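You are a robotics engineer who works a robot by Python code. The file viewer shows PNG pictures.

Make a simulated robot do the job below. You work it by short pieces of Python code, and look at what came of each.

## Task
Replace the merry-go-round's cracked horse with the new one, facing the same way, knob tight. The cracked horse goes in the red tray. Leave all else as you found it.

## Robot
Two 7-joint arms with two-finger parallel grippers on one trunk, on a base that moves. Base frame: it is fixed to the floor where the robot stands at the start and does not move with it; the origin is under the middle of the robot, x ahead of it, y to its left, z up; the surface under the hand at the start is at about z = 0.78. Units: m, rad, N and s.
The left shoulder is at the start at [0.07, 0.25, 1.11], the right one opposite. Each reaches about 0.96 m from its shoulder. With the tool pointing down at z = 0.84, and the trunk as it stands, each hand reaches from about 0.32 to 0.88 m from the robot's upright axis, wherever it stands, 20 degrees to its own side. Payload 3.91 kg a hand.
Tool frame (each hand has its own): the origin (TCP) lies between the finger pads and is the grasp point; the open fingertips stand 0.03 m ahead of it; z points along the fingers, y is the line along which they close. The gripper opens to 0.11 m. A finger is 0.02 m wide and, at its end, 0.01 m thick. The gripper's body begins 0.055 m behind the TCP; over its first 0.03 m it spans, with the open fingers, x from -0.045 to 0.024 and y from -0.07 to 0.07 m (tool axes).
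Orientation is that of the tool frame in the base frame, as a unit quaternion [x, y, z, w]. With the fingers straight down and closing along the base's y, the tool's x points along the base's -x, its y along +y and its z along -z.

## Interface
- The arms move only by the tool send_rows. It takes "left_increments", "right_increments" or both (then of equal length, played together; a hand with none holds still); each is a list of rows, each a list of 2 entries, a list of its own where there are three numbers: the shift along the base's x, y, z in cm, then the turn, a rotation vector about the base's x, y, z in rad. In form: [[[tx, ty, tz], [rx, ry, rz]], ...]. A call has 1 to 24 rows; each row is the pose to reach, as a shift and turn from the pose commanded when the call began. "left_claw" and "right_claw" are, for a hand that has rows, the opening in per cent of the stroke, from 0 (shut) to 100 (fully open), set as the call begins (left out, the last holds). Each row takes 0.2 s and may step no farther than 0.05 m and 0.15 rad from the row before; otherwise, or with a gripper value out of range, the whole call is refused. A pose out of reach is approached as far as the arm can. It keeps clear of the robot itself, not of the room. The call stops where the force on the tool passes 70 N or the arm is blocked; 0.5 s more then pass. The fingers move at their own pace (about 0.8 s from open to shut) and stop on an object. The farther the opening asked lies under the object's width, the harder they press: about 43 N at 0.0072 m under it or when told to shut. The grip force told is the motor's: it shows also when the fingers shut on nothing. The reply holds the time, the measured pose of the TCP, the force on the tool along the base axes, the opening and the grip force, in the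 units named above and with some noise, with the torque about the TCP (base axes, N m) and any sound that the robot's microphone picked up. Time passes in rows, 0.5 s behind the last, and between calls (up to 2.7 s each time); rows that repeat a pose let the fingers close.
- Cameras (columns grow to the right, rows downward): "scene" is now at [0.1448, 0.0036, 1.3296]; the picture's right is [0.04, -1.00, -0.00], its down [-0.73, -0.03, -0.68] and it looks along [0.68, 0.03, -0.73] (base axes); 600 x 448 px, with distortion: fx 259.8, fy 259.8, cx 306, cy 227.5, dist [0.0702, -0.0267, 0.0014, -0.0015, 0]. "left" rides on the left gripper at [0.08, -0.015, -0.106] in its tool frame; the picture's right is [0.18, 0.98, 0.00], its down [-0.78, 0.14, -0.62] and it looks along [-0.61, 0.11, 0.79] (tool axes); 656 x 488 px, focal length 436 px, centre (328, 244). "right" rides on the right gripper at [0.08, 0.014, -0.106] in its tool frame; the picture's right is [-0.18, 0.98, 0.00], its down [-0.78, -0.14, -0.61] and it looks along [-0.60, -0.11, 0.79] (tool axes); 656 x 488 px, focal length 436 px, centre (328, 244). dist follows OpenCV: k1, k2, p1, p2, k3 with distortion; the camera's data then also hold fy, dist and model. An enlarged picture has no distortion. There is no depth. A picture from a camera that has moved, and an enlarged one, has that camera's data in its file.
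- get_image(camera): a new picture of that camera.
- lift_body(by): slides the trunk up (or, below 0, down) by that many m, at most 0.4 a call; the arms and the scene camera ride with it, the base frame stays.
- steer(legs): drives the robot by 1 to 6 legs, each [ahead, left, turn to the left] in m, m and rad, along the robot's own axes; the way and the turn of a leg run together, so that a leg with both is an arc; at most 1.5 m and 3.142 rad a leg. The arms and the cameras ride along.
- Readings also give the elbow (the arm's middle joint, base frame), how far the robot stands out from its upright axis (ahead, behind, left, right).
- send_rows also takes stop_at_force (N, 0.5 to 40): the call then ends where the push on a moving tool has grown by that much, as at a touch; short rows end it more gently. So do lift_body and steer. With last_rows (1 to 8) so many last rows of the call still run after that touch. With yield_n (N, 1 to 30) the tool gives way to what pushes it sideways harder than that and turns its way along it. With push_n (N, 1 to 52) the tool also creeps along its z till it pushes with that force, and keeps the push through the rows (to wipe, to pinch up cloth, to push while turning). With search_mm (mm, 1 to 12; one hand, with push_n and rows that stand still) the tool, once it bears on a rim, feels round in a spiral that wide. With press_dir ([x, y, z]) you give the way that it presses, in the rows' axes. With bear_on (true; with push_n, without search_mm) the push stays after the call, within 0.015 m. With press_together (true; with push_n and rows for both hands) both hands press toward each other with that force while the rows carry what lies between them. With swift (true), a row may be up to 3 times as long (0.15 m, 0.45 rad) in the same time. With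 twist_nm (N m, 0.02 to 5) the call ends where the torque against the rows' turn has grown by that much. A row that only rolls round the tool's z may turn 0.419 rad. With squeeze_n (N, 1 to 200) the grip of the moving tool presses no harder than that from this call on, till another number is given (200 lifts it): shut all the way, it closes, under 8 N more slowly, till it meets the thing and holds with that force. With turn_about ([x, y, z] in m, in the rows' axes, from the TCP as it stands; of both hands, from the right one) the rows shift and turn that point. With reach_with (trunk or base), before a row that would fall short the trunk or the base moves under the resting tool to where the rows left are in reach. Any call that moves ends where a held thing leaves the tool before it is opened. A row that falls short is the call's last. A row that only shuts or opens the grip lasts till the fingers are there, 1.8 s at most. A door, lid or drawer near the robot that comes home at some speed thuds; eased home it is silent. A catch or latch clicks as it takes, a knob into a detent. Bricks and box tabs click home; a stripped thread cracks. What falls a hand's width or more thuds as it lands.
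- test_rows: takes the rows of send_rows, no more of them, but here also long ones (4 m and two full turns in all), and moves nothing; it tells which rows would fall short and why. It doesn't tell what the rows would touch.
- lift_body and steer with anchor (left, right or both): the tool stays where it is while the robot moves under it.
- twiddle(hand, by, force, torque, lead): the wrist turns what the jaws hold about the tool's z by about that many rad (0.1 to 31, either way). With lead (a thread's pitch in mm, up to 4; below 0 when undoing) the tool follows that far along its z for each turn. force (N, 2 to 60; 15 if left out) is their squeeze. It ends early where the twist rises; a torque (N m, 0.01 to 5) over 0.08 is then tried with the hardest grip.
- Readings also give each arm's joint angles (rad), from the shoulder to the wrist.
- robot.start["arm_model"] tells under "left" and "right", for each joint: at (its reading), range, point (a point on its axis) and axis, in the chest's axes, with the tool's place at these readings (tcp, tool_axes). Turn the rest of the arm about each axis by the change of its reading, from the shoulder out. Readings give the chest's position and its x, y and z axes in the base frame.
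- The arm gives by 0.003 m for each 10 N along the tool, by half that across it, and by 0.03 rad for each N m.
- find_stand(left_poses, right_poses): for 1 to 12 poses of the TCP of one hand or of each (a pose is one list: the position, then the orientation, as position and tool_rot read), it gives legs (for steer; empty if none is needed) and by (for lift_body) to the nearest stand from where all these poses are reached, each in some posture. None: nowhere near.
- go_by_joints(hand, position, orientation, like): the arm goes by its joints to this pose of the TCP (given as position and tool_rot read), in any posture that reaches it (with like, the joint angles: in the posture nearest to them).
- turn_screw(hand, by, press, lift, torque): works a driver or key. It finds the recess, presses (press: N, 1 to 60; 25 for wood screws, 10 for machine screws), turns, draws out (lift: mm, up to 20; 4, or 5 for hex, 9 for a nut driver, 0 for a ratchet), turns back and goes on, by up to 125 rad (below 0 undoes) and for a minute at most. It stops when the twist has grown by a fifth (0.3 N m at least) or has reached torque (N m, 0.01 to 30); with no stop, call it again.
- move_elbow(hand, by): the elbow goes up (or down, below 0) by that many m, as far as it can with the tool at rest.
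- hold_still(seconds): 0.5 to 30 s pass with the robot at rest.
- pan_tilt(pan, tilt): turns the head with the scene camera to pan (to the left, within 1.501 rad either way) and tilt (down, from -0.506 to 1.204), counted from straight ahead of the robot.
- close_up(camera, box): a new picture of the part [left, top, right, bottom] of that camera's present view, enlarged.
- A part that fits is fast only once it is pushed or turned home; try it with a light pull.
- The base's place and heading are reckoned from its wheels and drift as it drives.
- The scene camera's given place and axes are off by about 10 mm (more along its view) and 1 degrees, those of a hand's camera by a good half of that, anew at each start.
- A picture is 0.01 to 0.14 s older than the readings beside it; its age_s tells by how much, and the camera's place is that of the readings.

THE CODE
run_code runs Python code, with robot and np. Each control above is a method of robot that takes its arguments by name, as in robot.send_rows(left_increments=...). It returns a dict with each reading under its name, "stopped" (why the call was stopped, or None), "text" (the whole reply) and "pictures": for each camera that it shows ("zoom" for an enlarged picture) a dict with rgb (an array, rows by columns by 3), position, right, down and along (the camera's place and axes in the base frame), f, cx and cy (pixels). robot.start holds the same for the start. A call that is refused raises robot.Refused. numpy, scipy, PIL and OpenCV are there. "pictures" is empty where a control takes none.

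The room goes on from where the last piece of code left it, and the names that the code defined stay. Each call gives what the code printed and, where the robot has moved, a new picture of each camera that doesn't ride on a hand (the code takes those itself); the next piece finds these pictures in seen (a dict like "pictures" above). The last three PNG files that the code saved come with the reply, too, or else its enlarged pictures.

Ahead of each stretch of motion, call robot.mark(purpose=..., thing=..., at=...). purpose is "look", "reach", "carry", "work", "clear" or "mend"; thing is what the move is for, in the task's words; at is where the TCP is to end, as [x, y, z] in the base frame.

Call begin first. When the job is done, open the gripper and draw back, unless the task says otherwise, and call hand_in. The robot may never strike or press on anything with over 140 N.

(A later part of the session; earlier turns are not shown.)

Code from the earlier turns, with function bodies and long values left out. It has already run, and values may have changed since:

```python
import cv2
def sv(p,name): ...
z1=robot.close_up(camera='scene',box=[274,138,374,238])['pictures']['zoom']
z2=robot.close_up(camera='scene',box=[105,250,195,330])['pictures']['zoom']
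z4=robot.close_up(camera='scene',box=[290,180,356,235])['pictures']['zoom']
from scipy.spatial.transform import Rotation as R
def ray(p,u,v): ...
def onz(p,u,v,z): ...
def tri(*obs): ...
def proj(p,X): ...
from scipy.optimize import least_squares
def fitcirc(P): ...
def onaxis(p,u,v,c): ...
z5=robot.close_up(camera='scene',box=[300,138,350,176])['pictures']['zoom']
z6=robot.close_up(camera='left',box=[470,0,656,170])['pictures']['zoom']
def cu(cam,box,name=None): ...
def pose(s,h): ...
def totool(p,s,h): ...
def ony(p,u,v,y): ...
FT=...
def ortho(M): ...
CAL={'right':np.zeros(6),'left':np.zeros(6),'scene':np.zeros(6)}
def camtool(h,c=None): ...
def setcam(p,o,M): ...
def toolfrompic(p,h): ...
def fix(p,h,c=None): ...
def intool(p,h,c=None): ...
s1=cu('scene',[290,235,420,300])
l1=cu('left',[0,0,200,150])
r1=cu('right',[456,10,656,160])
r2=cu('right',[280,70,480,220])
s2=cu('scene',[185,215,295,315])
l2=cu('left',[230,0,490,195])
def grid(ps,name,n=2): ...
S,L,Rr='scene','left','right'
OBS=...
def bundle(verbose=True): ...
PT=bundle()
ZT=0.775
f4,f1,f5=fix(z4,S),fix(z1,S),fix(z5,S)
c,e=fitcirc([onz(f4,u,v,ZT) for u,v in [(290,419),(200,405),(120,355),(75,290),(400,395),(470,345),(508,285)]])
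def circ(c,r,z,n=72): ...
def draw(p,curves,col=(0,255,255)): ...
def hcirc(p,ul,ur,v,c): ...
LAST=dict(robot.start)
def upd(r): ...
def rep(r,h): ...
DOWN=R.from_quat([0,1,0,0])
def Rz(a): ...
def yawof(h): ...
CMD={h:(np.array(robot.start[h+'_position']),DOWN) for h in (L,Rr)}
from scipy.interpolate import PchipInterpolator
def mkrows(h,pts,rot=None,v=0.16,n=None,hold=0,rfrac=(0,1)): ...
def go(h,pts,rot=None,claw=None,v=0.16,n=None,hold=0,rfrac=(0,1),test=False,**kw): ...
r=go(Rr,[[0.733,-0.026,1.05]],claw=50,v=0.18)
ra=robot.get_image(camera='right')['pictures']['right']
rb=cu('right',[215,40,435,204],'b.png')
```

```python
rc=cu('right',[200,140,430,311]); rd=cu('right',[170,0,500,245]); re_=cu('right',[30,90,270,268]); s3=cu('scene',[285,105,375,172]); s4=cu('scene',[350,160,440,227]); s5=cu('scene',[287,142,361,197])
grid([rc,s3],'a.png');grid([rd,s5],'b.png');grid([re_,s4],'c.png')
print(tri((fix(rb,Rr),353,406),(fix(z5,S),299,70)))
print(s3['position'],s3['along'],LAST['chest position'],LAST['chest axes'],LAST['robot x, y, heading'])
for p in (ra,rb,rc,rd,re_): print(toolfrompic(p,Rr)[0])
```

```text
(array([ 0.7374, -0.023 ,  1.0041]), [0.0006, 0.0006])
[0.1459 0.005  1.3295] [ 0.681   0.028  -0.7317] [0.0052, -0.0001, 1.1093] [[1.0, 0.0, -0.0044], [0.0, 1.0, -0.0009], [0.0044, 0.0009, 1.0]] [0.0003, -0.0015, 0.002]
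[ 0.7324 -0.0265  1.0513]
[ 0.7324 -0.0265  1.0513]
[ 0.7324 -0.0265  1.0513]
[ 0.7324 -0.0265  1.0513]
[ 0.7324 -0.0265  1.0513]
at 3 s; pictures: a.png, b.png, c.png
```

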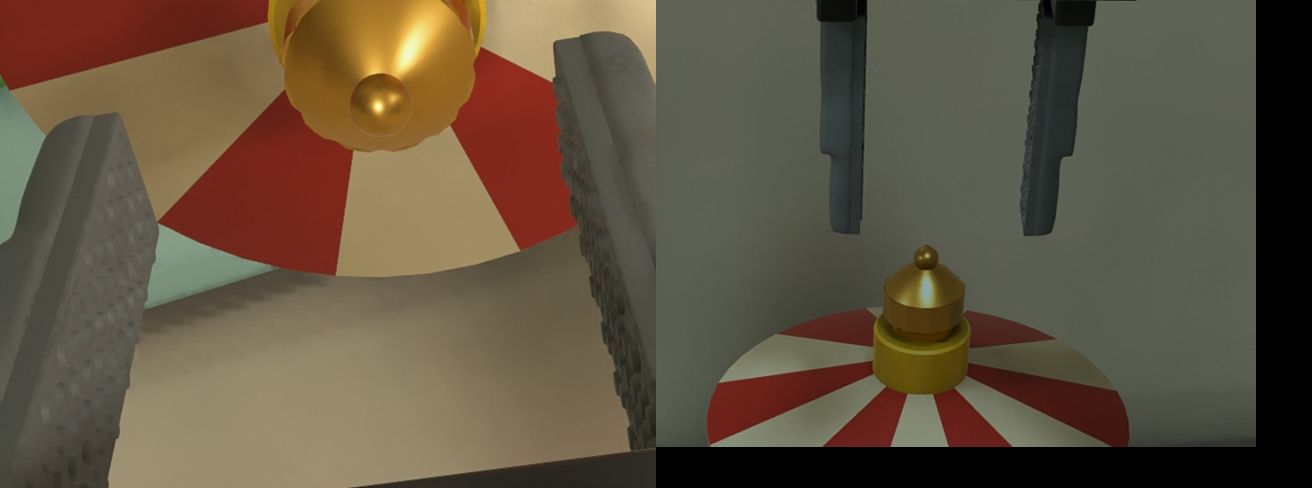

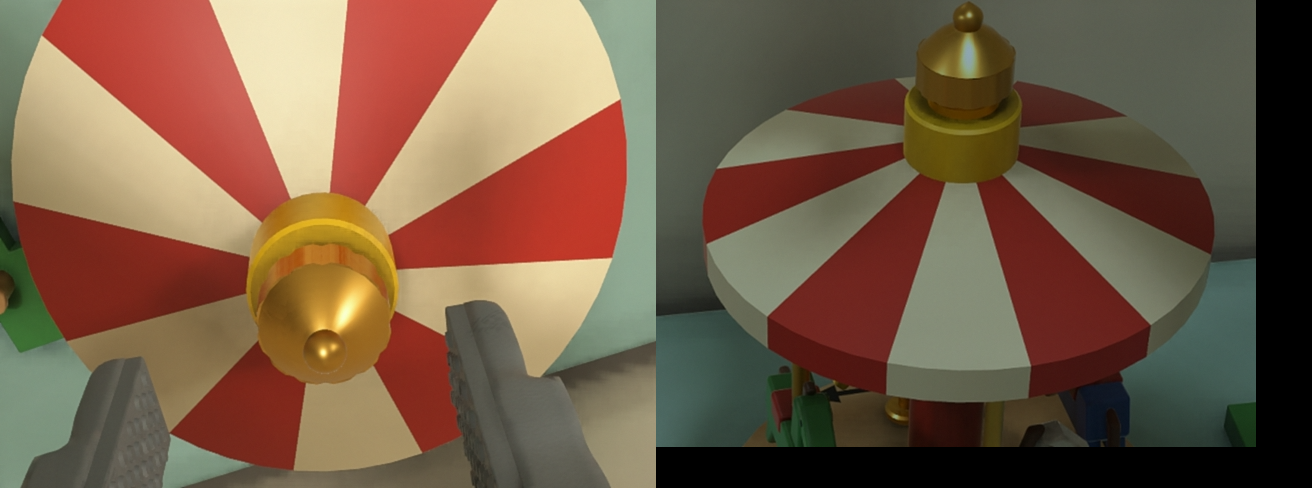

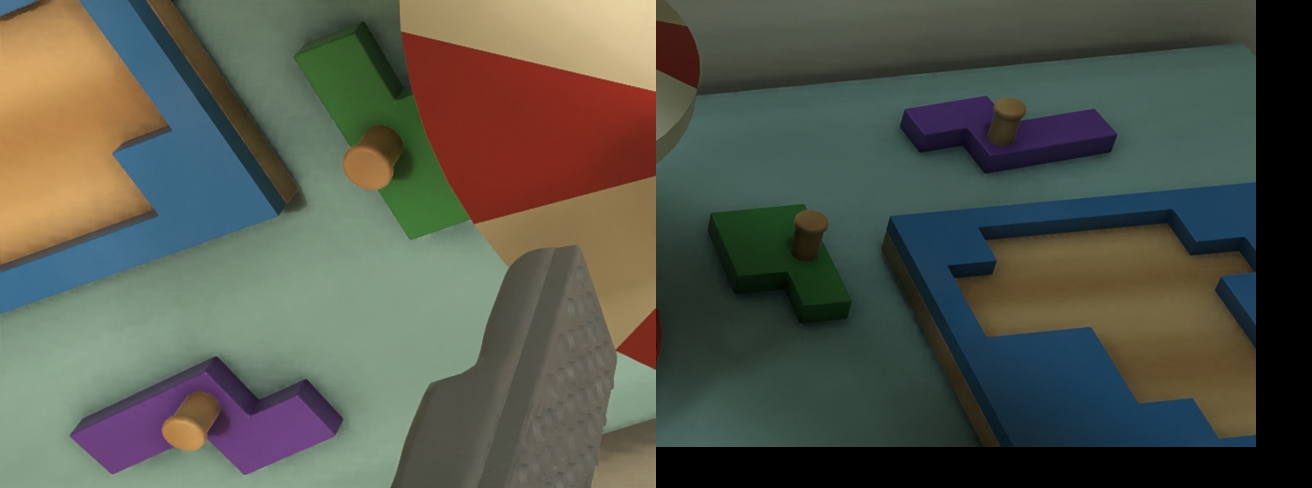

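```python
FT['right']+=[(rc,119,113,-1,1,0.0553),(rc,160,226,-1,-1,0.0553),(rc,553,40,1,1,0.0553)]
OBS.update({'ball':(None,[(Rr,rb,353,406),(S,z5,299,70),(S,s3,926-656,258)]),
'gp':('peg',[(Rr,re_,369,166),(S,s4,811-656,221)]),
'vp':('peg',[(Rr,re_,184,433),(S,s4,1009-656,106)]),
'g1':('top',[(Rr,re_,411,240),(S,s4,805-656,204)]),
'g2':('top',[(Rr,re_,295,57),(S,s4,851-656,301)]),
'v1':('top',[(Rr,re_,112,474),(S,s4,1097-656,109)]),
'v2':('top',[(Rr,re_,335,434),(S,s4,905-656,109)]),
'b1':(None,[(Rr,re_,280,215),(S,s4,890-656,217)]),
'c1':('rim',[(Rr,rd,41,35),(S,s5,1209-656,254)]),
'c2':('rim',[(Rr,rd,14,201),(S,s5,1200-656,179)]),
'c3':('rim',[(Rr,rd,66,341),(S,s5,1126-656,117)]),
'c4':('rim',[(Rr,rd,621,99),(S,s5,717-656,169)]),
'c5':('rim',[(Rr,rd,612,258),(S,s5,786-656,110)]),
})
KNOWN=[(S,s3,860-656,234,[0.733-0.0096,-0.026+0.0277,1.0505-0.03]),(S,s3,1024-656,236,[0.733-0.0096,-0.026-0.0277,1.0505-0.03])]
def nud(p,e):
    M=np.array([p['right'],p['down'],p['along']]).T
    return setcam(p,p['position']+e[:3],R.from_rotvec(e[3:]).as_matrix()@M)
def bundle():
    names=list(OBS); groups=sorted({g for g,_ in OBS.values() if g})
    key=lambda p:tuple(np.r_[p['position'],p['along']])
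    keys=sorted({key(p) for n in names for h,p,u,v in OBS[n][1]}|{key(k[1]) for k in KNOWN})
    X0=[tri(*[(fix(p,h),u,v) for h,p,u,v in OBS[n][1]])[0] for n in names]
    g0=[np.mean([X0[i][2] for i,n in enumerate(names) if OBS[n][0]==g]) for g in groups]
    a=21+len(groups);b=a+6*len(keys)
    x0=np.r_[CAL[S],CAL[L],CAL[Rr],0.01,0.03,0.0,g0,np.zeros(6*len(keys)),np.ravel(X0)]
    def res(x):
        c={S:x[:6],L:x[6:12],Rr:x[12:18]};w,zt,dy=x[18:21];G=dict(zip(groups,x[21:a]));E=dict(zip(keys,x[a:b].reshape(-1,6)));X=x[b:].reshape(-1,3)
        r=[*(c[S][:3]/0.01),*(c[S][3:]/0.015),*(c[L][:3]/0.005),*(c[L][3:]/0.008),*(c[Rr][:3]/0.005),*(c[Rr][3:]/0.008),(w-0.01)/0.001,(zt-0.03)/0.002,dy/0.0005]
        for e in E.values(): r+=[*(e[:3]/0.0007),*(e[3:]/0.0015)]
        ch={}
        def F(p,h):
            if id(p) not in ch: ch[id(p)]=nud(fix(p,h,c[h]),E[key(p)])
            return ch[id(p)]
        for h in FT:
            for e in FT[h]:
                p,u,v,sy,sx=e[:5]; gap=e[5] if len(e)>5 else 0.11
                r+=list((proj(intool(p,h,c[h]),[sx*w,sy*(gap/2+dy),zt])-[u,v])/p['f']/0.0012)
        for h,p,u,v,Y in KNOWN: r+=list((proj(F(p,h),np.array(Y)+[0,0,0.03-zt])-[u,v])/p['f']/0.0012)
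        for i,n in enumerate(names):
            g,ob=OBS[n]
            if g: r.append((X[i][2]-G[g])/0.0004)
            for h,p,u,v in ob: r+=list((proj(F(p,h),X[i])-[u,v])/p['f']/0.001)
        return np.array(r)
    s=least_squares(res,x0,x_scale=0.01,max_nfev=8);x=s.x
    CAL[S],CAL[L],CAL[Rr]=x[:6],x[6:12],x[12:18]
    sd=np.sqrt(np.diag(np.linalg.inv(s.jac.T@s.jac)))
    print('rms',np.sqrt(np.mean(s.fun**2)),'max',np.abs(s.fun).max());print(CAL);print('sd',sd[:18]);print('finger',x[18:21],dict(zip(groups,x[21:a].round(4))))
    return dict(zip(names,x[b:].reshape(-1,3)))
PT=bundle()
print(PT['ball'],fitcirc([PT['c%d'%i] for i in range(1,6)]),PT['sad'])
c=PT['ball'];f5=fix(z5,S)
print('knob top edge',hcirc(f5,224,369,126,c));print('knob low edge',hcirc(f5,223,365,168,c));print('hub top',hcirc(f5,207,378,200,c));print('hub low',hcirc(f5,205,374,266,c))
```

```text
rms 2.8571785024059007 max 26.927528312052818
{'right': array([ 0.0018,  0.0016, -0.0093, -0.0106,  0.0145, -0.007 ]), 'left': array([-0.005 , -0.0059,  0.0052, -0.    ,  0.0116,  0.0036]), 'scene': array([ 0.0124,  0.0093, -0.0024,  0.0021, -0.0005, -0.0235])}
sd [0.0023 0.0019 0.0025 0.0025 0.0041 0.0025 0.0007 0.0007 0.0018 0.0034
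 0.005  0.0021 0.0006 0.0004 0.0018 0.0022 0.0038 0.0017]
finger [0.0096 0.0306 0.0009] {'peg': np.float64(0.8097), 'rim': np.float64(0.9679), 'table': np.float64(0.7813), 'top': np.float64(0.7903)}
[ 0.737  -0.0236  1.0031] (array([ 0.7198, -0.0218,  0.0699]), np.float64(0.00029280578383342193)) [0.4358 0.3512 0.8555]
knob top edge (array([ 0.7371, -0.0218,  0.9905]), np.float64(0.015055341818004424))
knob low edge (array([ 0.7371, -0.0218,  0.9807]), np.float64(0.01490794920799583))
hub top (array([ 0.7371, -0.0218,  0.9731]), np.float64(0.018105867626411625))
hub low (array([ 0.7371, -0.022 ,  0.9571]), np.float64(0.018214935493037862))
at 3 s; pictures: none, as the robot has not moved
```

```python
OBS.update({'c1':('rim',[(Rr,rd,41,35),(S,s5,1150-656,324)]),
'c2':('rim',[(Rr,rd,14,201),(S,s5,1209-656,254)]),
'c3':('rim',[(Rr,rd,66,341),(S,s5,1200-656,179)]),
'c4':('rim',[(Rr,rd,621,99),(S,s5,707-656,245)]),
'c5':('rim',[(Rr,rd,612,258),(S,s5,717-656,169)])})
PT=bundle()
print(PT['ball'],fitcirc([PT['c%d'%i] for i in range(1,6)]),PT['sad'])
c=PT['ball'];f5=fix(z5,S)
print('knob top edge',hcirc(f5,224,369,126,c));print('knob low edge',hcirc(f5,223,365,168,c));print('hub top',hcirc(f5,207,378,200,c));print('hub low',hcirc(f5,205,374,266,c))
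print([np.degrees(np.arctan2(*(PT['c%d'%i]-c)[[1,0]])) for i in range(1,6)])
```

```text
rms 0.5797295084647756 max 2.8940517651085713
{'right': array([ 0.0037,  0.0018, -0.0078, -0.0099, -0.0007, -0.0055]), 'left': array([-0.0048, -0.0069,  0.0057, -0.0048,  0.0074, -0.0009]), 'scene': array([ 0.0134,  0.0014, -0.0023,  0.0075, -0.0008, -0.0129])}
sd [0.0023 0.0019 0.0025 0.0025 0.004  0.0025 0.0007 0.0007 0.0018 0.0034
 0.005  0.0021 0.0006 0.0004 0.0018 0.0022 0.0038 0.0017]
finger [0.0097 0.0303 0.0008] {'peg': np.float64(0.8081), 'rim': np.float64(0.9355), 'table': np.float64(0.7785), 'top': np.float64(0.7884)}
[ 0.7374 -0.0217  1.0038] (array([ 0.7379, -0.0216,  0.0821]), np.float64(0.00020186345510092574)) [0.4363 0.3531 0.8544]
knob top edge (array([ 0.7374, -0.0217,  0.9913]), np.float64(0.015025150307795982))
knob low edge (array([ 0.7374, -0.0216,  0.9815]), np.float64(0.014878038876147984))
hub top (array([ 0.7374, -0.0216,  0.974 ]), np.float64(0.018069528258013955))
hub low (array([ 0.7374, -0.0217,  0.9579]), np.float64(0.018178351230234126))
[np.float64(-135.56794179972127), np.float64(-105.43107655179317), np.float64(-75.52128662525921), np.float64(103.58430183028092), np.float64(73.71586987899752)]
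at 3 s; pictures: none, as the robot has not moved
```

```python
AX=np.array([0.7377,-0.0216]);ZT=0.7787
robot.mark(purpose='reach',thing='knob',at=[*AX,1.008])
r=go(Rr,[[*AX,1.03],[*AX,1.008]],rot=Rz(-1.2)*DOWN,n=8)
print(r['text'])
ra2=cu('right',[200,90,440,268]); s6=cu('scene',[294,128,356,174]); grid([ra2,s6],'a.png')
print(proj(fix(ra2,Rr),PT['ball']))
```

```text
Traceback (most recent call last):
  File "code15", line 3, in <module>
    r=go(Rr,[[*AX,1.03],[*AX,1.008]],rot=Rz(-1.2)*DOWN,n=8)
  File "code10", line 45, in go
    r=upd(robot.send_rows(**a,**kw))
          ~~~~~~~~~~~~~~~^^^^^^^^^^
Refused: row 3 steps farther than a row can; nothing moved
at 3 s; pictures: scene
```

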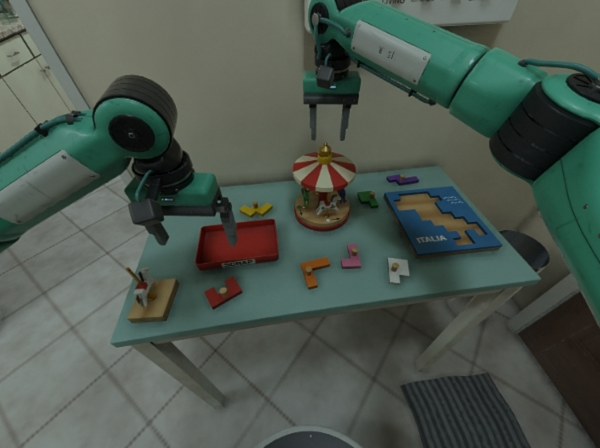

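```python
r=go(Rr,[[*AX,1.03],[*AX,1.008]],rot=Rz(-1.2)*DOWN)
print(r['text'])
ra2=cu('right',[200,90,440,268]); s6=cu('scene',[294,128,356,174]); grid([ra2,s6],'a.png')
print(proj(fix(ra2,Rr),PT['ball']))
```

```text
right stopped None p [0.736, -0.0204, 1.0078] yaw -1.197 F [-0.4, 0.0, 0.3] T [0.02, 0.02, 0.04] gap 0.0555 grip 0.1 q [1.676, 0.115, -1.496, 0.932, -1.539, 1.702, -1.124] [("right joints allow a turn about the tool's z of", [4.189, -1.745])]
time: 6.3
left_position: [0.4576, 0.2069, 0.9996]
left_tool_rot: [0.0, 1.0, -0.001, -0.001]
left_force: [0.4, 0.8, -0.2]
left_torque: [-0.03, 0.03, -0.02]
left_finger_gap: 0.1099
left_gripper_force: 0.1
left_joint angles: [1.262, 0.796, -0.951, 2.178, 1.613, -2.014, 1.325]
left_elbow: [0.3515, 0.5267, 1.0315]
right_position: [0.736, -0.0204, 1.0078]
right_tool_rot: [0.563, 0.826, -0.001, -0.002]
right_force: [-0.4, 0.0, 0.3]
right_torque: [0.02, 0.02, 0.04]
right_finger_gap: 0.0555
right_gripper_force: 0.1
right_joint angles: [1.676, 0.115, -1.496, 0.932, -1.539, 1.702, -1.124]
right_elbow: [0.4682, -0.2778, 1.153]
right joints allow a turn about the tool's z of: [4.189, -1.745]
trunk travel left (down, up): [-0.545, 0.395]
robot x, y, heading: [0.0003, -0.0015, 0.002]
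stands out: [0.798, 0.29, 0.608, 0.352]
chest position: [0.0053, -0.0001, 1.1093]
chest axes: [[1.0, 0.0, -0.0044], [0.0, 1.0, -0.0009], [0.0044, 0.0009, 1.0]]
head pan, tilt: [0.042, 0.817]
[347.1575 383.9175]
at 6 s; pictures: scene, a.png
```

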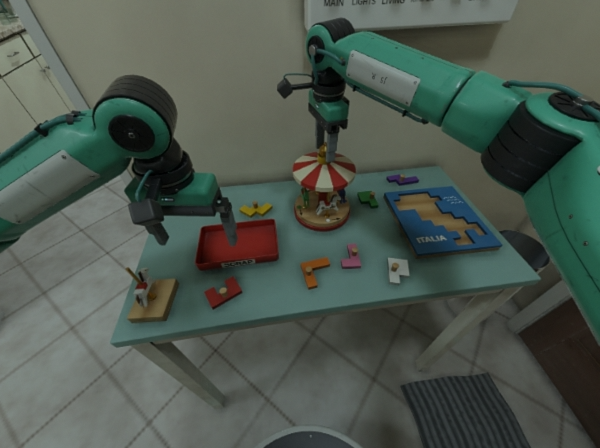

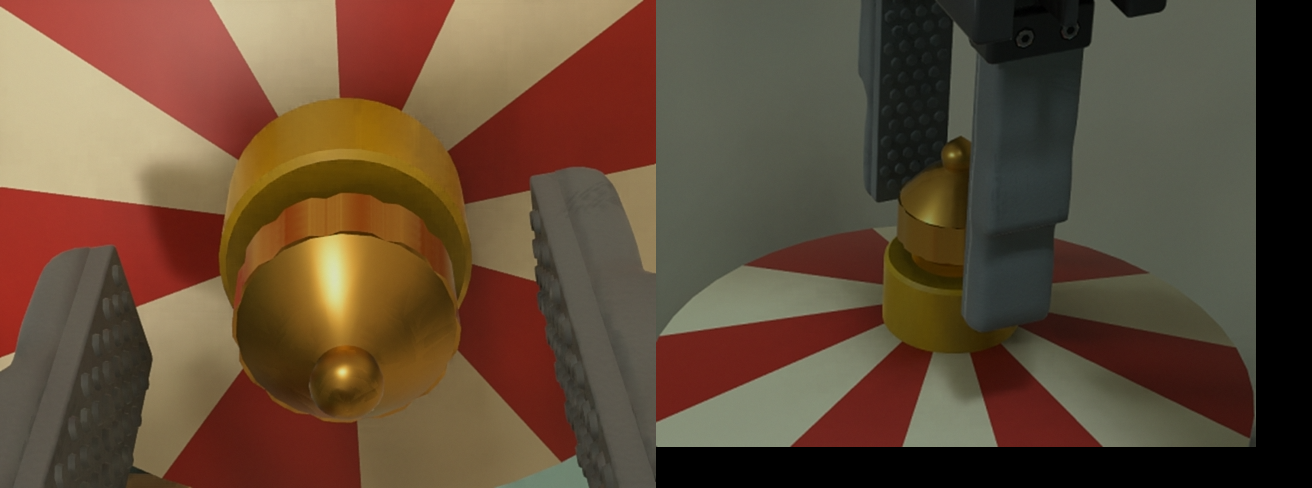

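```python
print(toolfrompic(ra2,Rr)[0])
t=intool(ra2,Rr)
print('ball in tool',onz(t,346,383,1.008-1.0038))
for zt in (0.015,0.0167,0.018):
    print(zt,fitcirc([onz(t,u,v,zt) for u,v in [(236,330),(262,268),(340,234),(400,246),(457,318),(441,378),(345,421),(270,397)]]))
for zt in (0.033,0.034,0.035):
    print(zt,fitcirc([onz(t,u,v,zt) for u,v in [(220,265),(240,203),(290,160),(340,149),(400,160),(450,205),(470,260)]]))
ref0=cu('scene',[288,178,358,236]);sv(ref0,'a.png')
```

```text
[ 0.7354 -0.0216  1.0081]
ball in tool [-0.0006  0.0018  0.0042]
0.015 (array([-0.0005,  0.002 ,  0.0144]), np.float64(0.00012314228963206976))
0.0167 (array([-0.0016,  0.0018,  0.0146]), np.float64(0.00012476341058698624))
0.018 (array([-0.0025,  0.0016,  0.0148]), np.float64(0.0001260030913168217))
0.033 (array([-0.0008,  0.0017,  0.0176]), np.float64(0.0003553108524788455))
0.034 (array([-0.0014,  0.0016,  0.0177]), np.float64(0.000357725731462373))
0.035 (array([-0.002 ,  0.0015,  0.0178]), np.float64(0.00036014061047398224))
at 6 s; pictures: a.png
```

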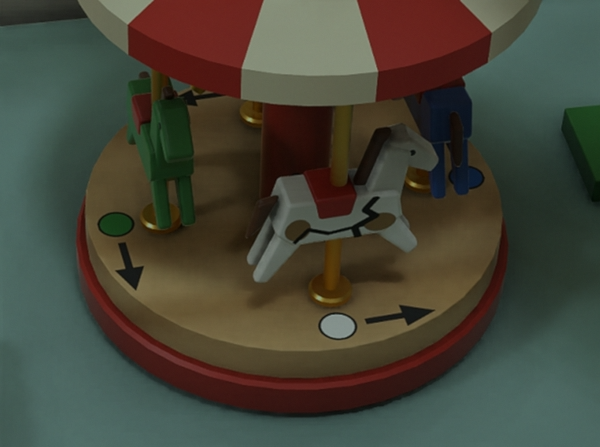

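```python
CMD[Rr]=(np.array([0.7359,-0.0213,1.008]),CMD[Rr][1])
r=go(Rr,[[*AX,1.008]],claw=0,n=3,hold=3,squeeze_n=25)
robot.mark(purpose='work',thing='knob',at=[*AX,1.008])
ra3=cu('right',[200,90,440,268])
r=go(Rr,[[*AX,1.008]],rot=Rz(-0.95)*DOWN,n=4,twist_nm=0.6)
ra4=cu('right',[200,90,440,268]); s7=cu('scene',[288,178,358,236]); grid([ra3,ra4,ref0,s7],'a.png')
```

```text
right stopped None p [0.7381, -0.0212, 1.0102] yaw -1.201 F [-1.2, 0.0, 0.7] T [0.1, 0.04, 0.04] gap 0.0289 grip 24.7 q [1.677, 0.115, -1.496, 0.923, -1.539, 1.7, -1.126] [('left_mean force', [0.32, 0.17, 0.03]), ('right_mean force', [-1.06, 2.45, -0.07]), ("right joints allow a turn about the tool's z of", [4.189, -1.745])]
right stopped None p [0.7386, -0.0213, 1.0104] yaw -0.956 F [-3.2, 0.7, 2.9] T [0.06, 0.05, -0.05] gap 0.0289 grip 24.9 q [1.676, 0.108, -1.496, 0.911, -1.539, 1.707, -1.379] [("right joints allow a turn about the tool's z of", [4.363, -1.571])]
at 10 s; pictures: scene, a.png
```

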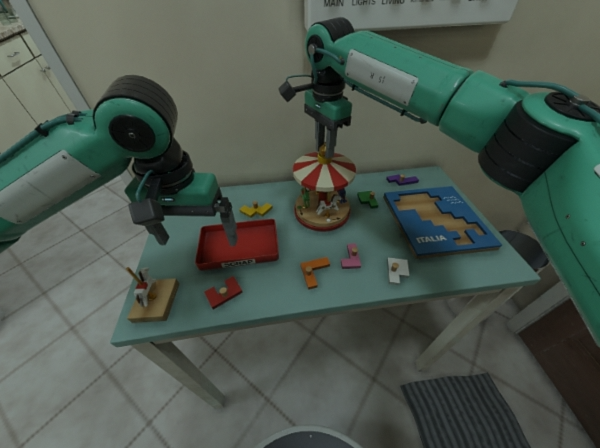

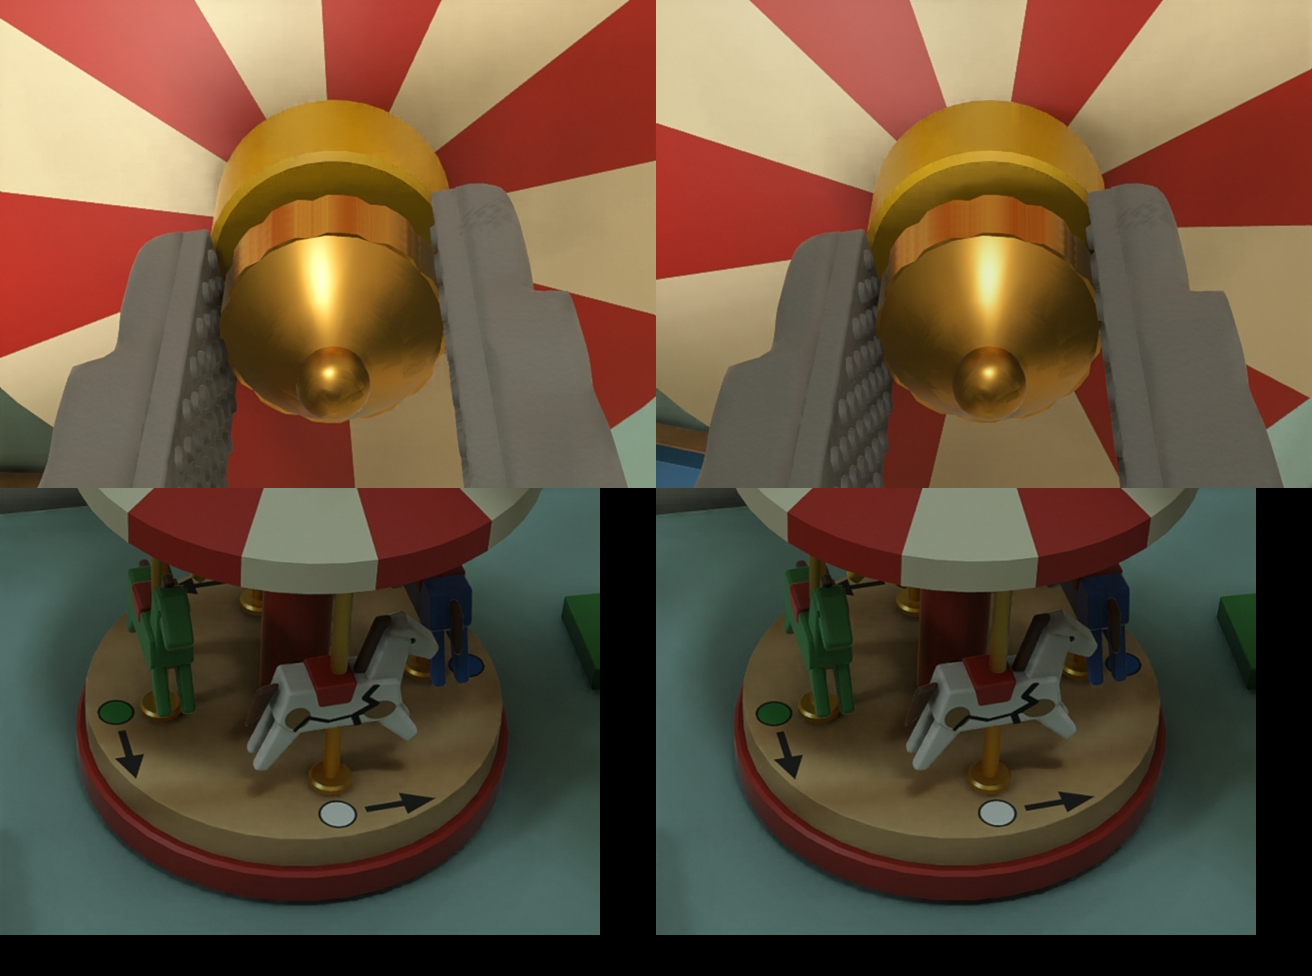

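```python
r=upd(robot.twiddle(hand='right',by=-6.3,force=15,lead=-2))
print(r['text'])
ra5=cu('right',[200,90,440,268]); s8=cu('scene',[294,128,356,174]); s9=cu('scene',[288,178,358,236]); grid([ra5,s9,s6,s8],'a.png')
```

```text
time: 29.8
left_position: [0.4576, 0.207, 0.9995]
left_tool_rot: [0.0, 1.0, -0.001, -0.001]
left_force: [-0.4, 0.3, -0.3]
left_mean force: [0.01, 0.17, -0.06]
left_torque: [0.01, -0.01, 0.02]
left_finger_gap: 0.1099
left_gripper_force: 0.1
left_joint angles: [1.262, 0.796, -0.951, 2.178, 1.613, -2.014, 1.325]
left_elbow: [0.3527, 0.5256, 1.0338]
right_position: [0.7384, -0.0228, 1.0118]
right_tool_rot: [0.446, 0.895, -0.002, -0.001]
right_force: [0.3, 0.0, 0.0]
right_mean force: [0.88, -0.06, 0.33]
right_torque: [0.03, -0.06, 0.0]
right_finger_gap: 0.045
right_gripper_force: 0.1
right_joint angles: [1.681, 0.113, -1.497, 0.922, -1.538, 1.703, -1.403]
right_elbow: [0.469, -0.2742, 1.1566]
trunk travel left (down, up): [-0.545, 0.395]
robot x, y, heading: [0.0003, -0.0015, 0.002]
stands out: [0.798, 0.29, 0.608, 0.351]
chest position: [0.0034, 0.0017, 1.1096]
chest axes: [[1.0, 0.0, -0.0044], [0.0, 1.0, -0.001], [0.0044, 0.001, 1.0]]
head pan, tilt: [0.042, 0.817]
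fingers rolled: -6.301
strokes: 3
at 30 s; pictures: scene, a.png
```

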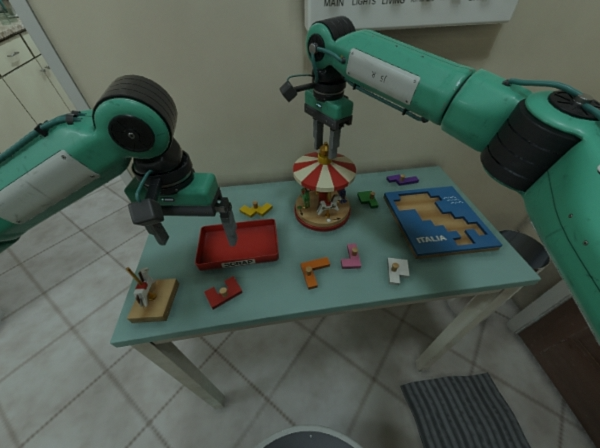

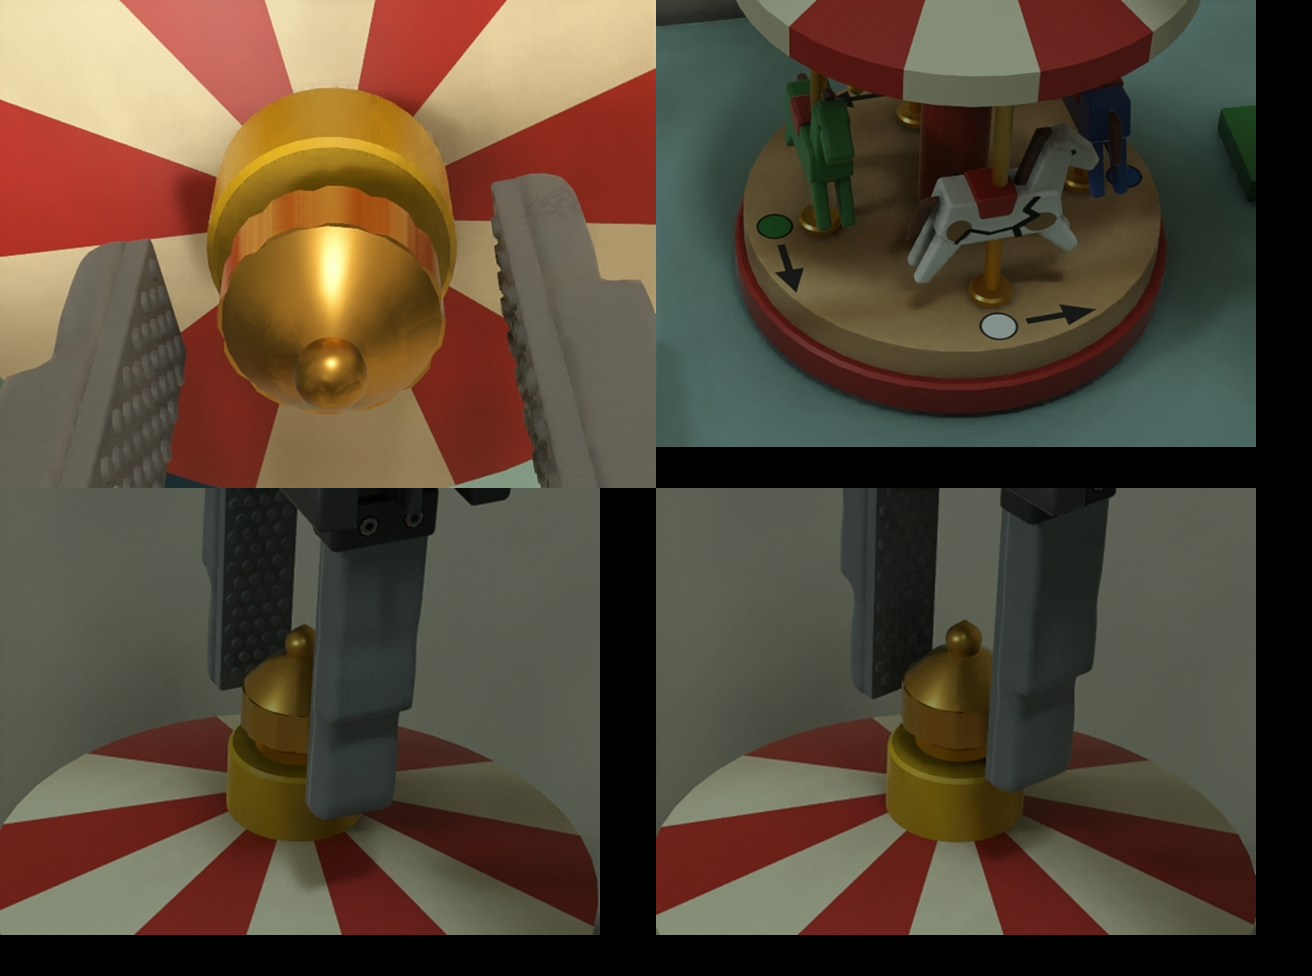

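```python
r=upd(robot.twiddle(hand='right',by=-25,force=15,lead=-1.5))
print(r['text'])
ra6=cu('right',[200,90,440,268]); s10=cu('scene',[294,128,356,174]); s11=cu('scene',[288,178,358,236]); grid([ra6,s11,s8,s10],'a.png')
```

```text
time: 77.3
left_position: [0.4577, 0.207, 0.9995]
left_tool_rot: [0.0, 1.0, -0.001, -0.001]
left_force: [0.1, 0.3, 0.2]
left_torque: [-0.05, -0.02, -0.02]
left_finger_gap: 0.1099
left_gripper_force: 0.1
left_joint angles: [1.262, 0.796, -0.951, 2.178, 1.613, -2.014, 1.325]
left_elbow: [0.3527, 0.5256, 1.0338]
right_position: [0.7373, -0.0228, 1.0206]
right_tool_rot: [-0.154, 0.988, 0.0, 0.0]
right_force: [-0.7, 0.2, -1.0]
right_torque: [-0.05, 0.0, -0.01]
right_finger_gap: 0.0287
right_gripper_force: 12.2
right_joint angles: [1.689, 0.112, -1.487, 0.915, -1.538, 1.717, -2.641]
right_elbow: [0.4681, -0.2757, 1.1583]
trunk travel left (down, up): [-0.545, 0.395]
robot x, y, heading: [0.0003, -0.0015, 0.002]
stands out: [0.794, 0.29, 0.608, 0.351]
chest position: [0.0035, 0.0017, 1.1096]
chest axes: [[1.0, 0.0, -0.0045], [0.0, 1.0, -0.001], [0.0045, 0.001, 1.0]]
head pan, tilt: [0.042, 0.817]
fingers rolled: -20.071
strokes: 7
stopped: it has come off its thread and is still held
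at 77 s; pictures: scene, a.png
```

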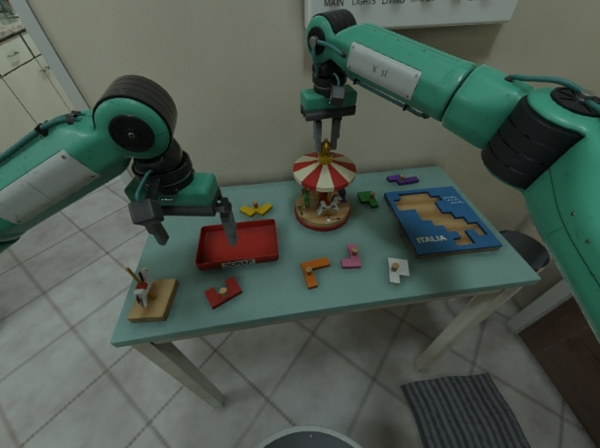

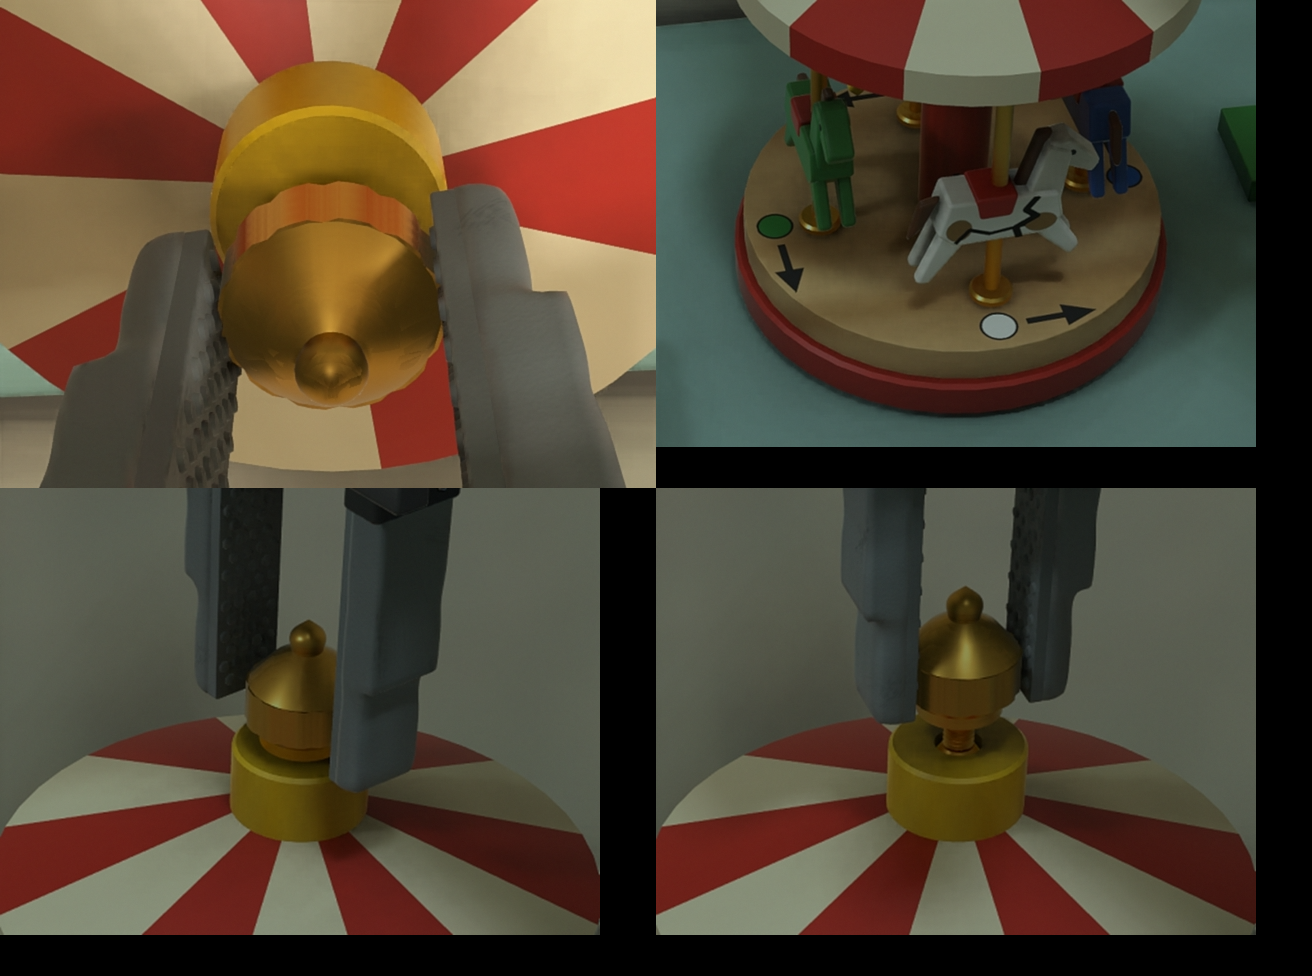

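```python
fs1=fix(s1,S)
print('pink',onz(fs1,305,114,0.788),'board',onz(fs1,583,172,0.79),onz(fs1,490,0,0.79),'green',PT['g2'])
KOFF=dict(LAST)
CMD[Rr]=(np.array([0.7376,-0.0226,1.0206]),Rz(yawof(Rr))*DOWN)
KS=np.array([0.622,-0.178])
path=[[0.7376,-0.0226,1.045],[0.715,-0.055,1.055],[0.64,-0.155,1.03],[*KS,0.95],[*KS,0.835]]
go(Rr,path,test=True)
robot.mark(purpose='carry',thing='knob',at=[*KS,0.813])
r=go(Rr,path,v=0.12)
s12=cu('scene',[294,128,356,174]); u,v=proj(fix(seen['scene'],S),[*KS,0.80]); s13=cu('scene',[u-30,v-25,u+32,v+21]); ra7=robot.get_image(camera='right')['pictures']['right'];ra8=cu('right',[200,90,440,268])
grid([s12,s13,ra7,ra8],'a.png')
```

```text
pink [ 0.6056 -0.1107  0.788 ] board [ 0.5661 -0.2583  0.79  ] [ 0.6988 -0.2347  0.79  ] green [ 0.7604 -0.1953  0.7884]
every row is in reach
right stopped None p [0.6227, -0.1795, 0.8364] yaw 0.309 F [0.8, -1.1, -1.2] T [0.03, 0.0, -0.01] gap 0.0284 grip 24.4 q [1.426, 0.648, -1.571, 1.627, -1.693, 1.491, -2.468] [("right joints allow a turn about the tool's z of", [5.585, -0.524])]
at 81 s; pictures: scene, a.png
```

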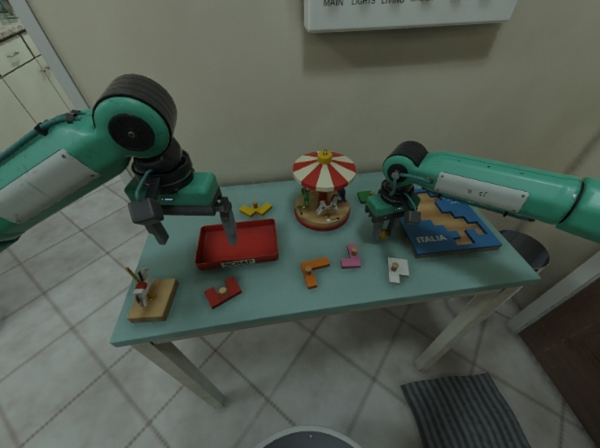

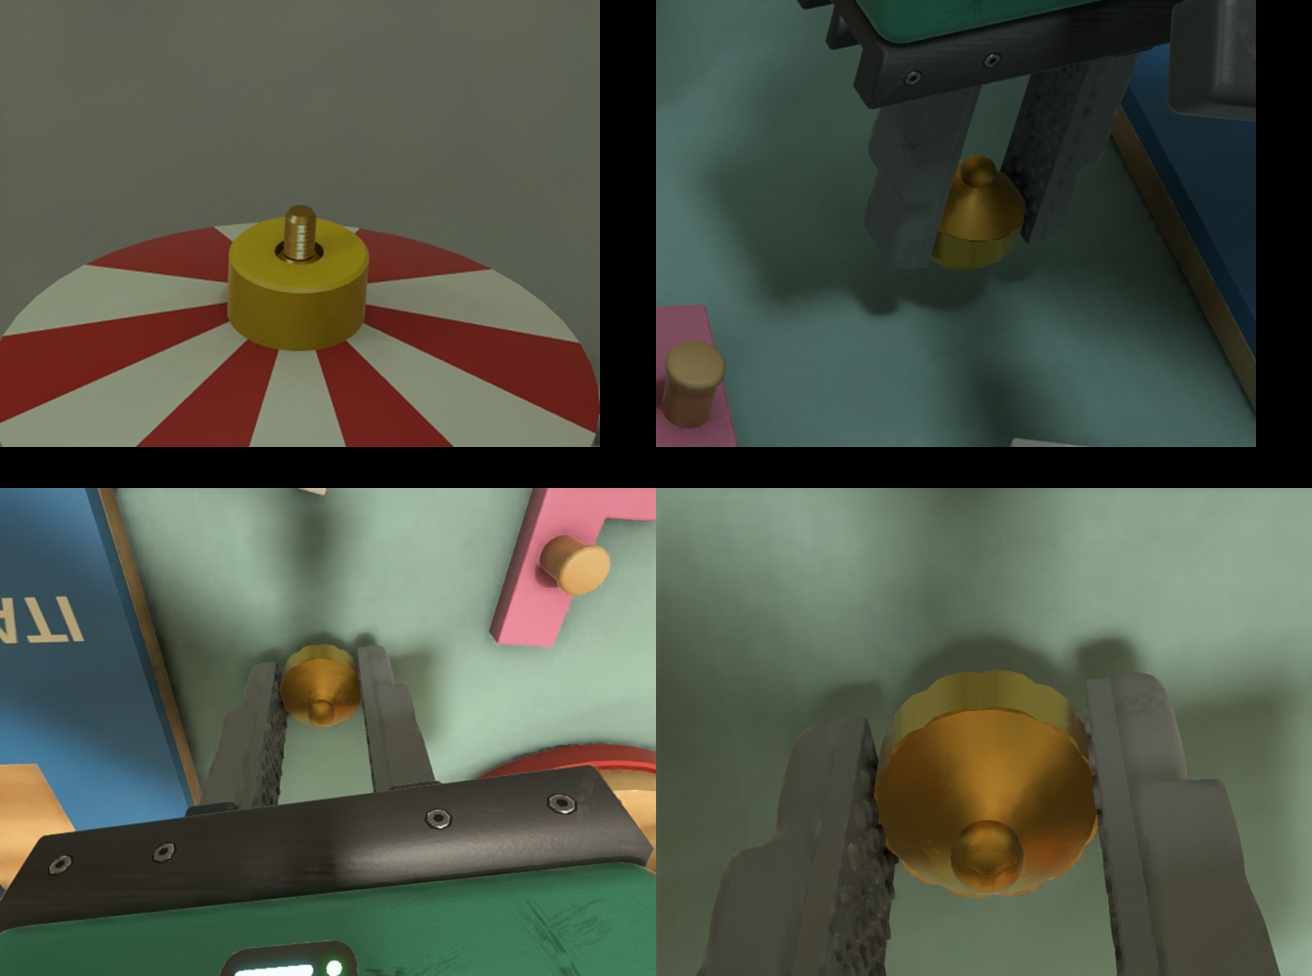

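```python
r=go(Rr,[[*KS,0.809]],n=8,stop_at_force=2.5)
ra9=cu('right',[200,90,440,268]); grid([ra8,ra9],'a.png')
```

```text
right stopped stopped in row 8 (right hand): the force on the tool changed by as much as was asked; the commanded pose now lies on the row's line, as far along as the tool got p [0.6207, -0.1787, 0.8122] yaw 0.309 F [0.4, -0.7, -0.1] T [0.01, -0.02, -0.02] gap 0.0284 grip 24.8 q [1.395, 0.642, -1.583, 1.614, -1.719, 1.459, -2.471] [("right joints allow a turn about the tool's z of", [5.76, -0.524]), ('stopped in row 8 (right hand)', "the force on the tool changed by as much as was asked; the commanded pose now lies on the row's line, as far along as the tool got")]
at 83 s; pictures: scene, a.png
```

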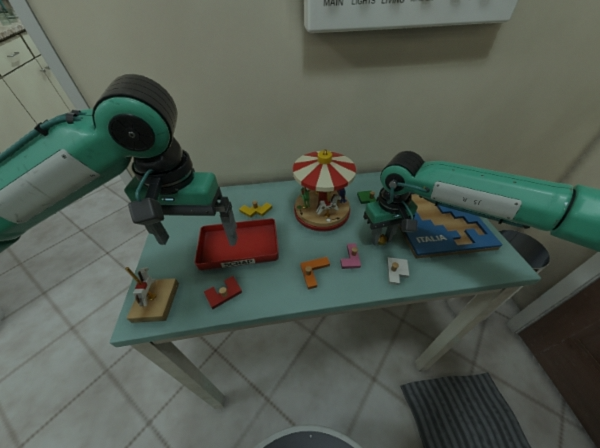

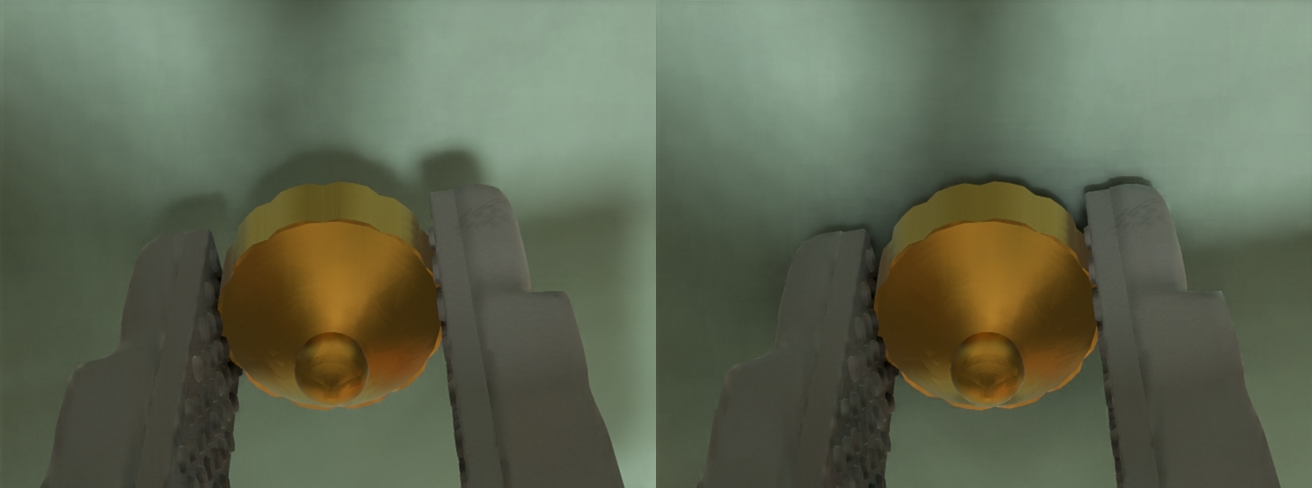

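```python
def go(h,pts,rot=None,claw=None,v=0.16,n=None,hold=0,pre=0,rfrac=(0,1),test=False,**kw):
    rows,end=mkrows(h,pts,rot,v,n,hold+pre,rfrac)
    if pre: rows=[[[0,0,0],[0,0,0]]]*pre+rows[:-pre]
    a={h+'_increments':rows}
    if test: print(robot.test_rows(**a)['text']);return
    if claw is not None:a[h+'_claw']=claw
    r=upd(robot.send_rows(**a,**kw))
    CMD[h]=end if not r['stopped'] else (np.array(r[h+'_position']),end[1] if (pose(r,h)[1]*end[1].inv()).magnitude()<0.01 else pose(r,h)[1])
    rep(r,h);return r
KSET=(np.array([0.6215,-0.1788,0.8122]),CMD[Rr][1]); print(toolfrompic(ra9,Rr)[0])
CMD[Rr]=KSET
robot.mark(purpose='clear',thing='knob',at=KSET[0].tolist())
r=upd(robot.send_rows(right_increments=[[[0,0,0],[0,0,0]]],right_claw=52));rep(r,Rr)
ra10=cu('right',[200,90,440,268]); print(toolfrompic(ra10,Rr)[0])
AX=np.array([0.7376,-0.0226])
robot.mark(purpose='reach',thing='canopy',at=[*AX,0.991])
r=go(Rr,[[*KSET[0][:2],0.93],[0.64,-0.155,1.02],[0.715,-0.053,1.048],[*AX,1.03],[*AX,0.998]],rot=DOWN,v=0.13,rfrac=(0.25,0.85))
ra11=cu('right',[200,90,440,268]); s14=cu('scene',[294,128,356,174]); grid([ra10,ra11,s14,cu('scene',[u-30,v-25,u+32,v+21])],'a.png');print(toolfrompic(ra11,Rr)[0])
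```

```text
[ 0.6196 -0.18    0.8132]
right stopped None p [0.6206, -0.1786, 0.8122] yaw 0.309 F [0.6, 0.0, -0.3] T [-0.01, -0.03, 0.02] gap 0.0574 grip 0.1 q [1.395, 0.642, -1.585, 1.613, -1.717, 1.459, -2.471] [('left_mean force', [0.02, -0.04, -0.02]), ('right_mean force', [-0.12, 0.06, 0.32]), ("right joints allow a turn about the tool's z of", [5.76, -0.524])]
[ 0.6195 -0.1799  0.8132]
right stopped None p [0.7393, -0.0216, 0.9991] yaw 0.002 F [0.5, -0.1, 0.7] T [0.01, 0.03, 0.02] gap 0.0574 grip 0.2 q [1.655, 0.117, -1.48, 0.929, -1.567, 1.698, -2.327] [("right joints allow a turn about the tool's z of", [5.236, -0.524])]
[ 0.739  -0.0226  0.999 ]
at 87 s; pictures: scene, a.png
```

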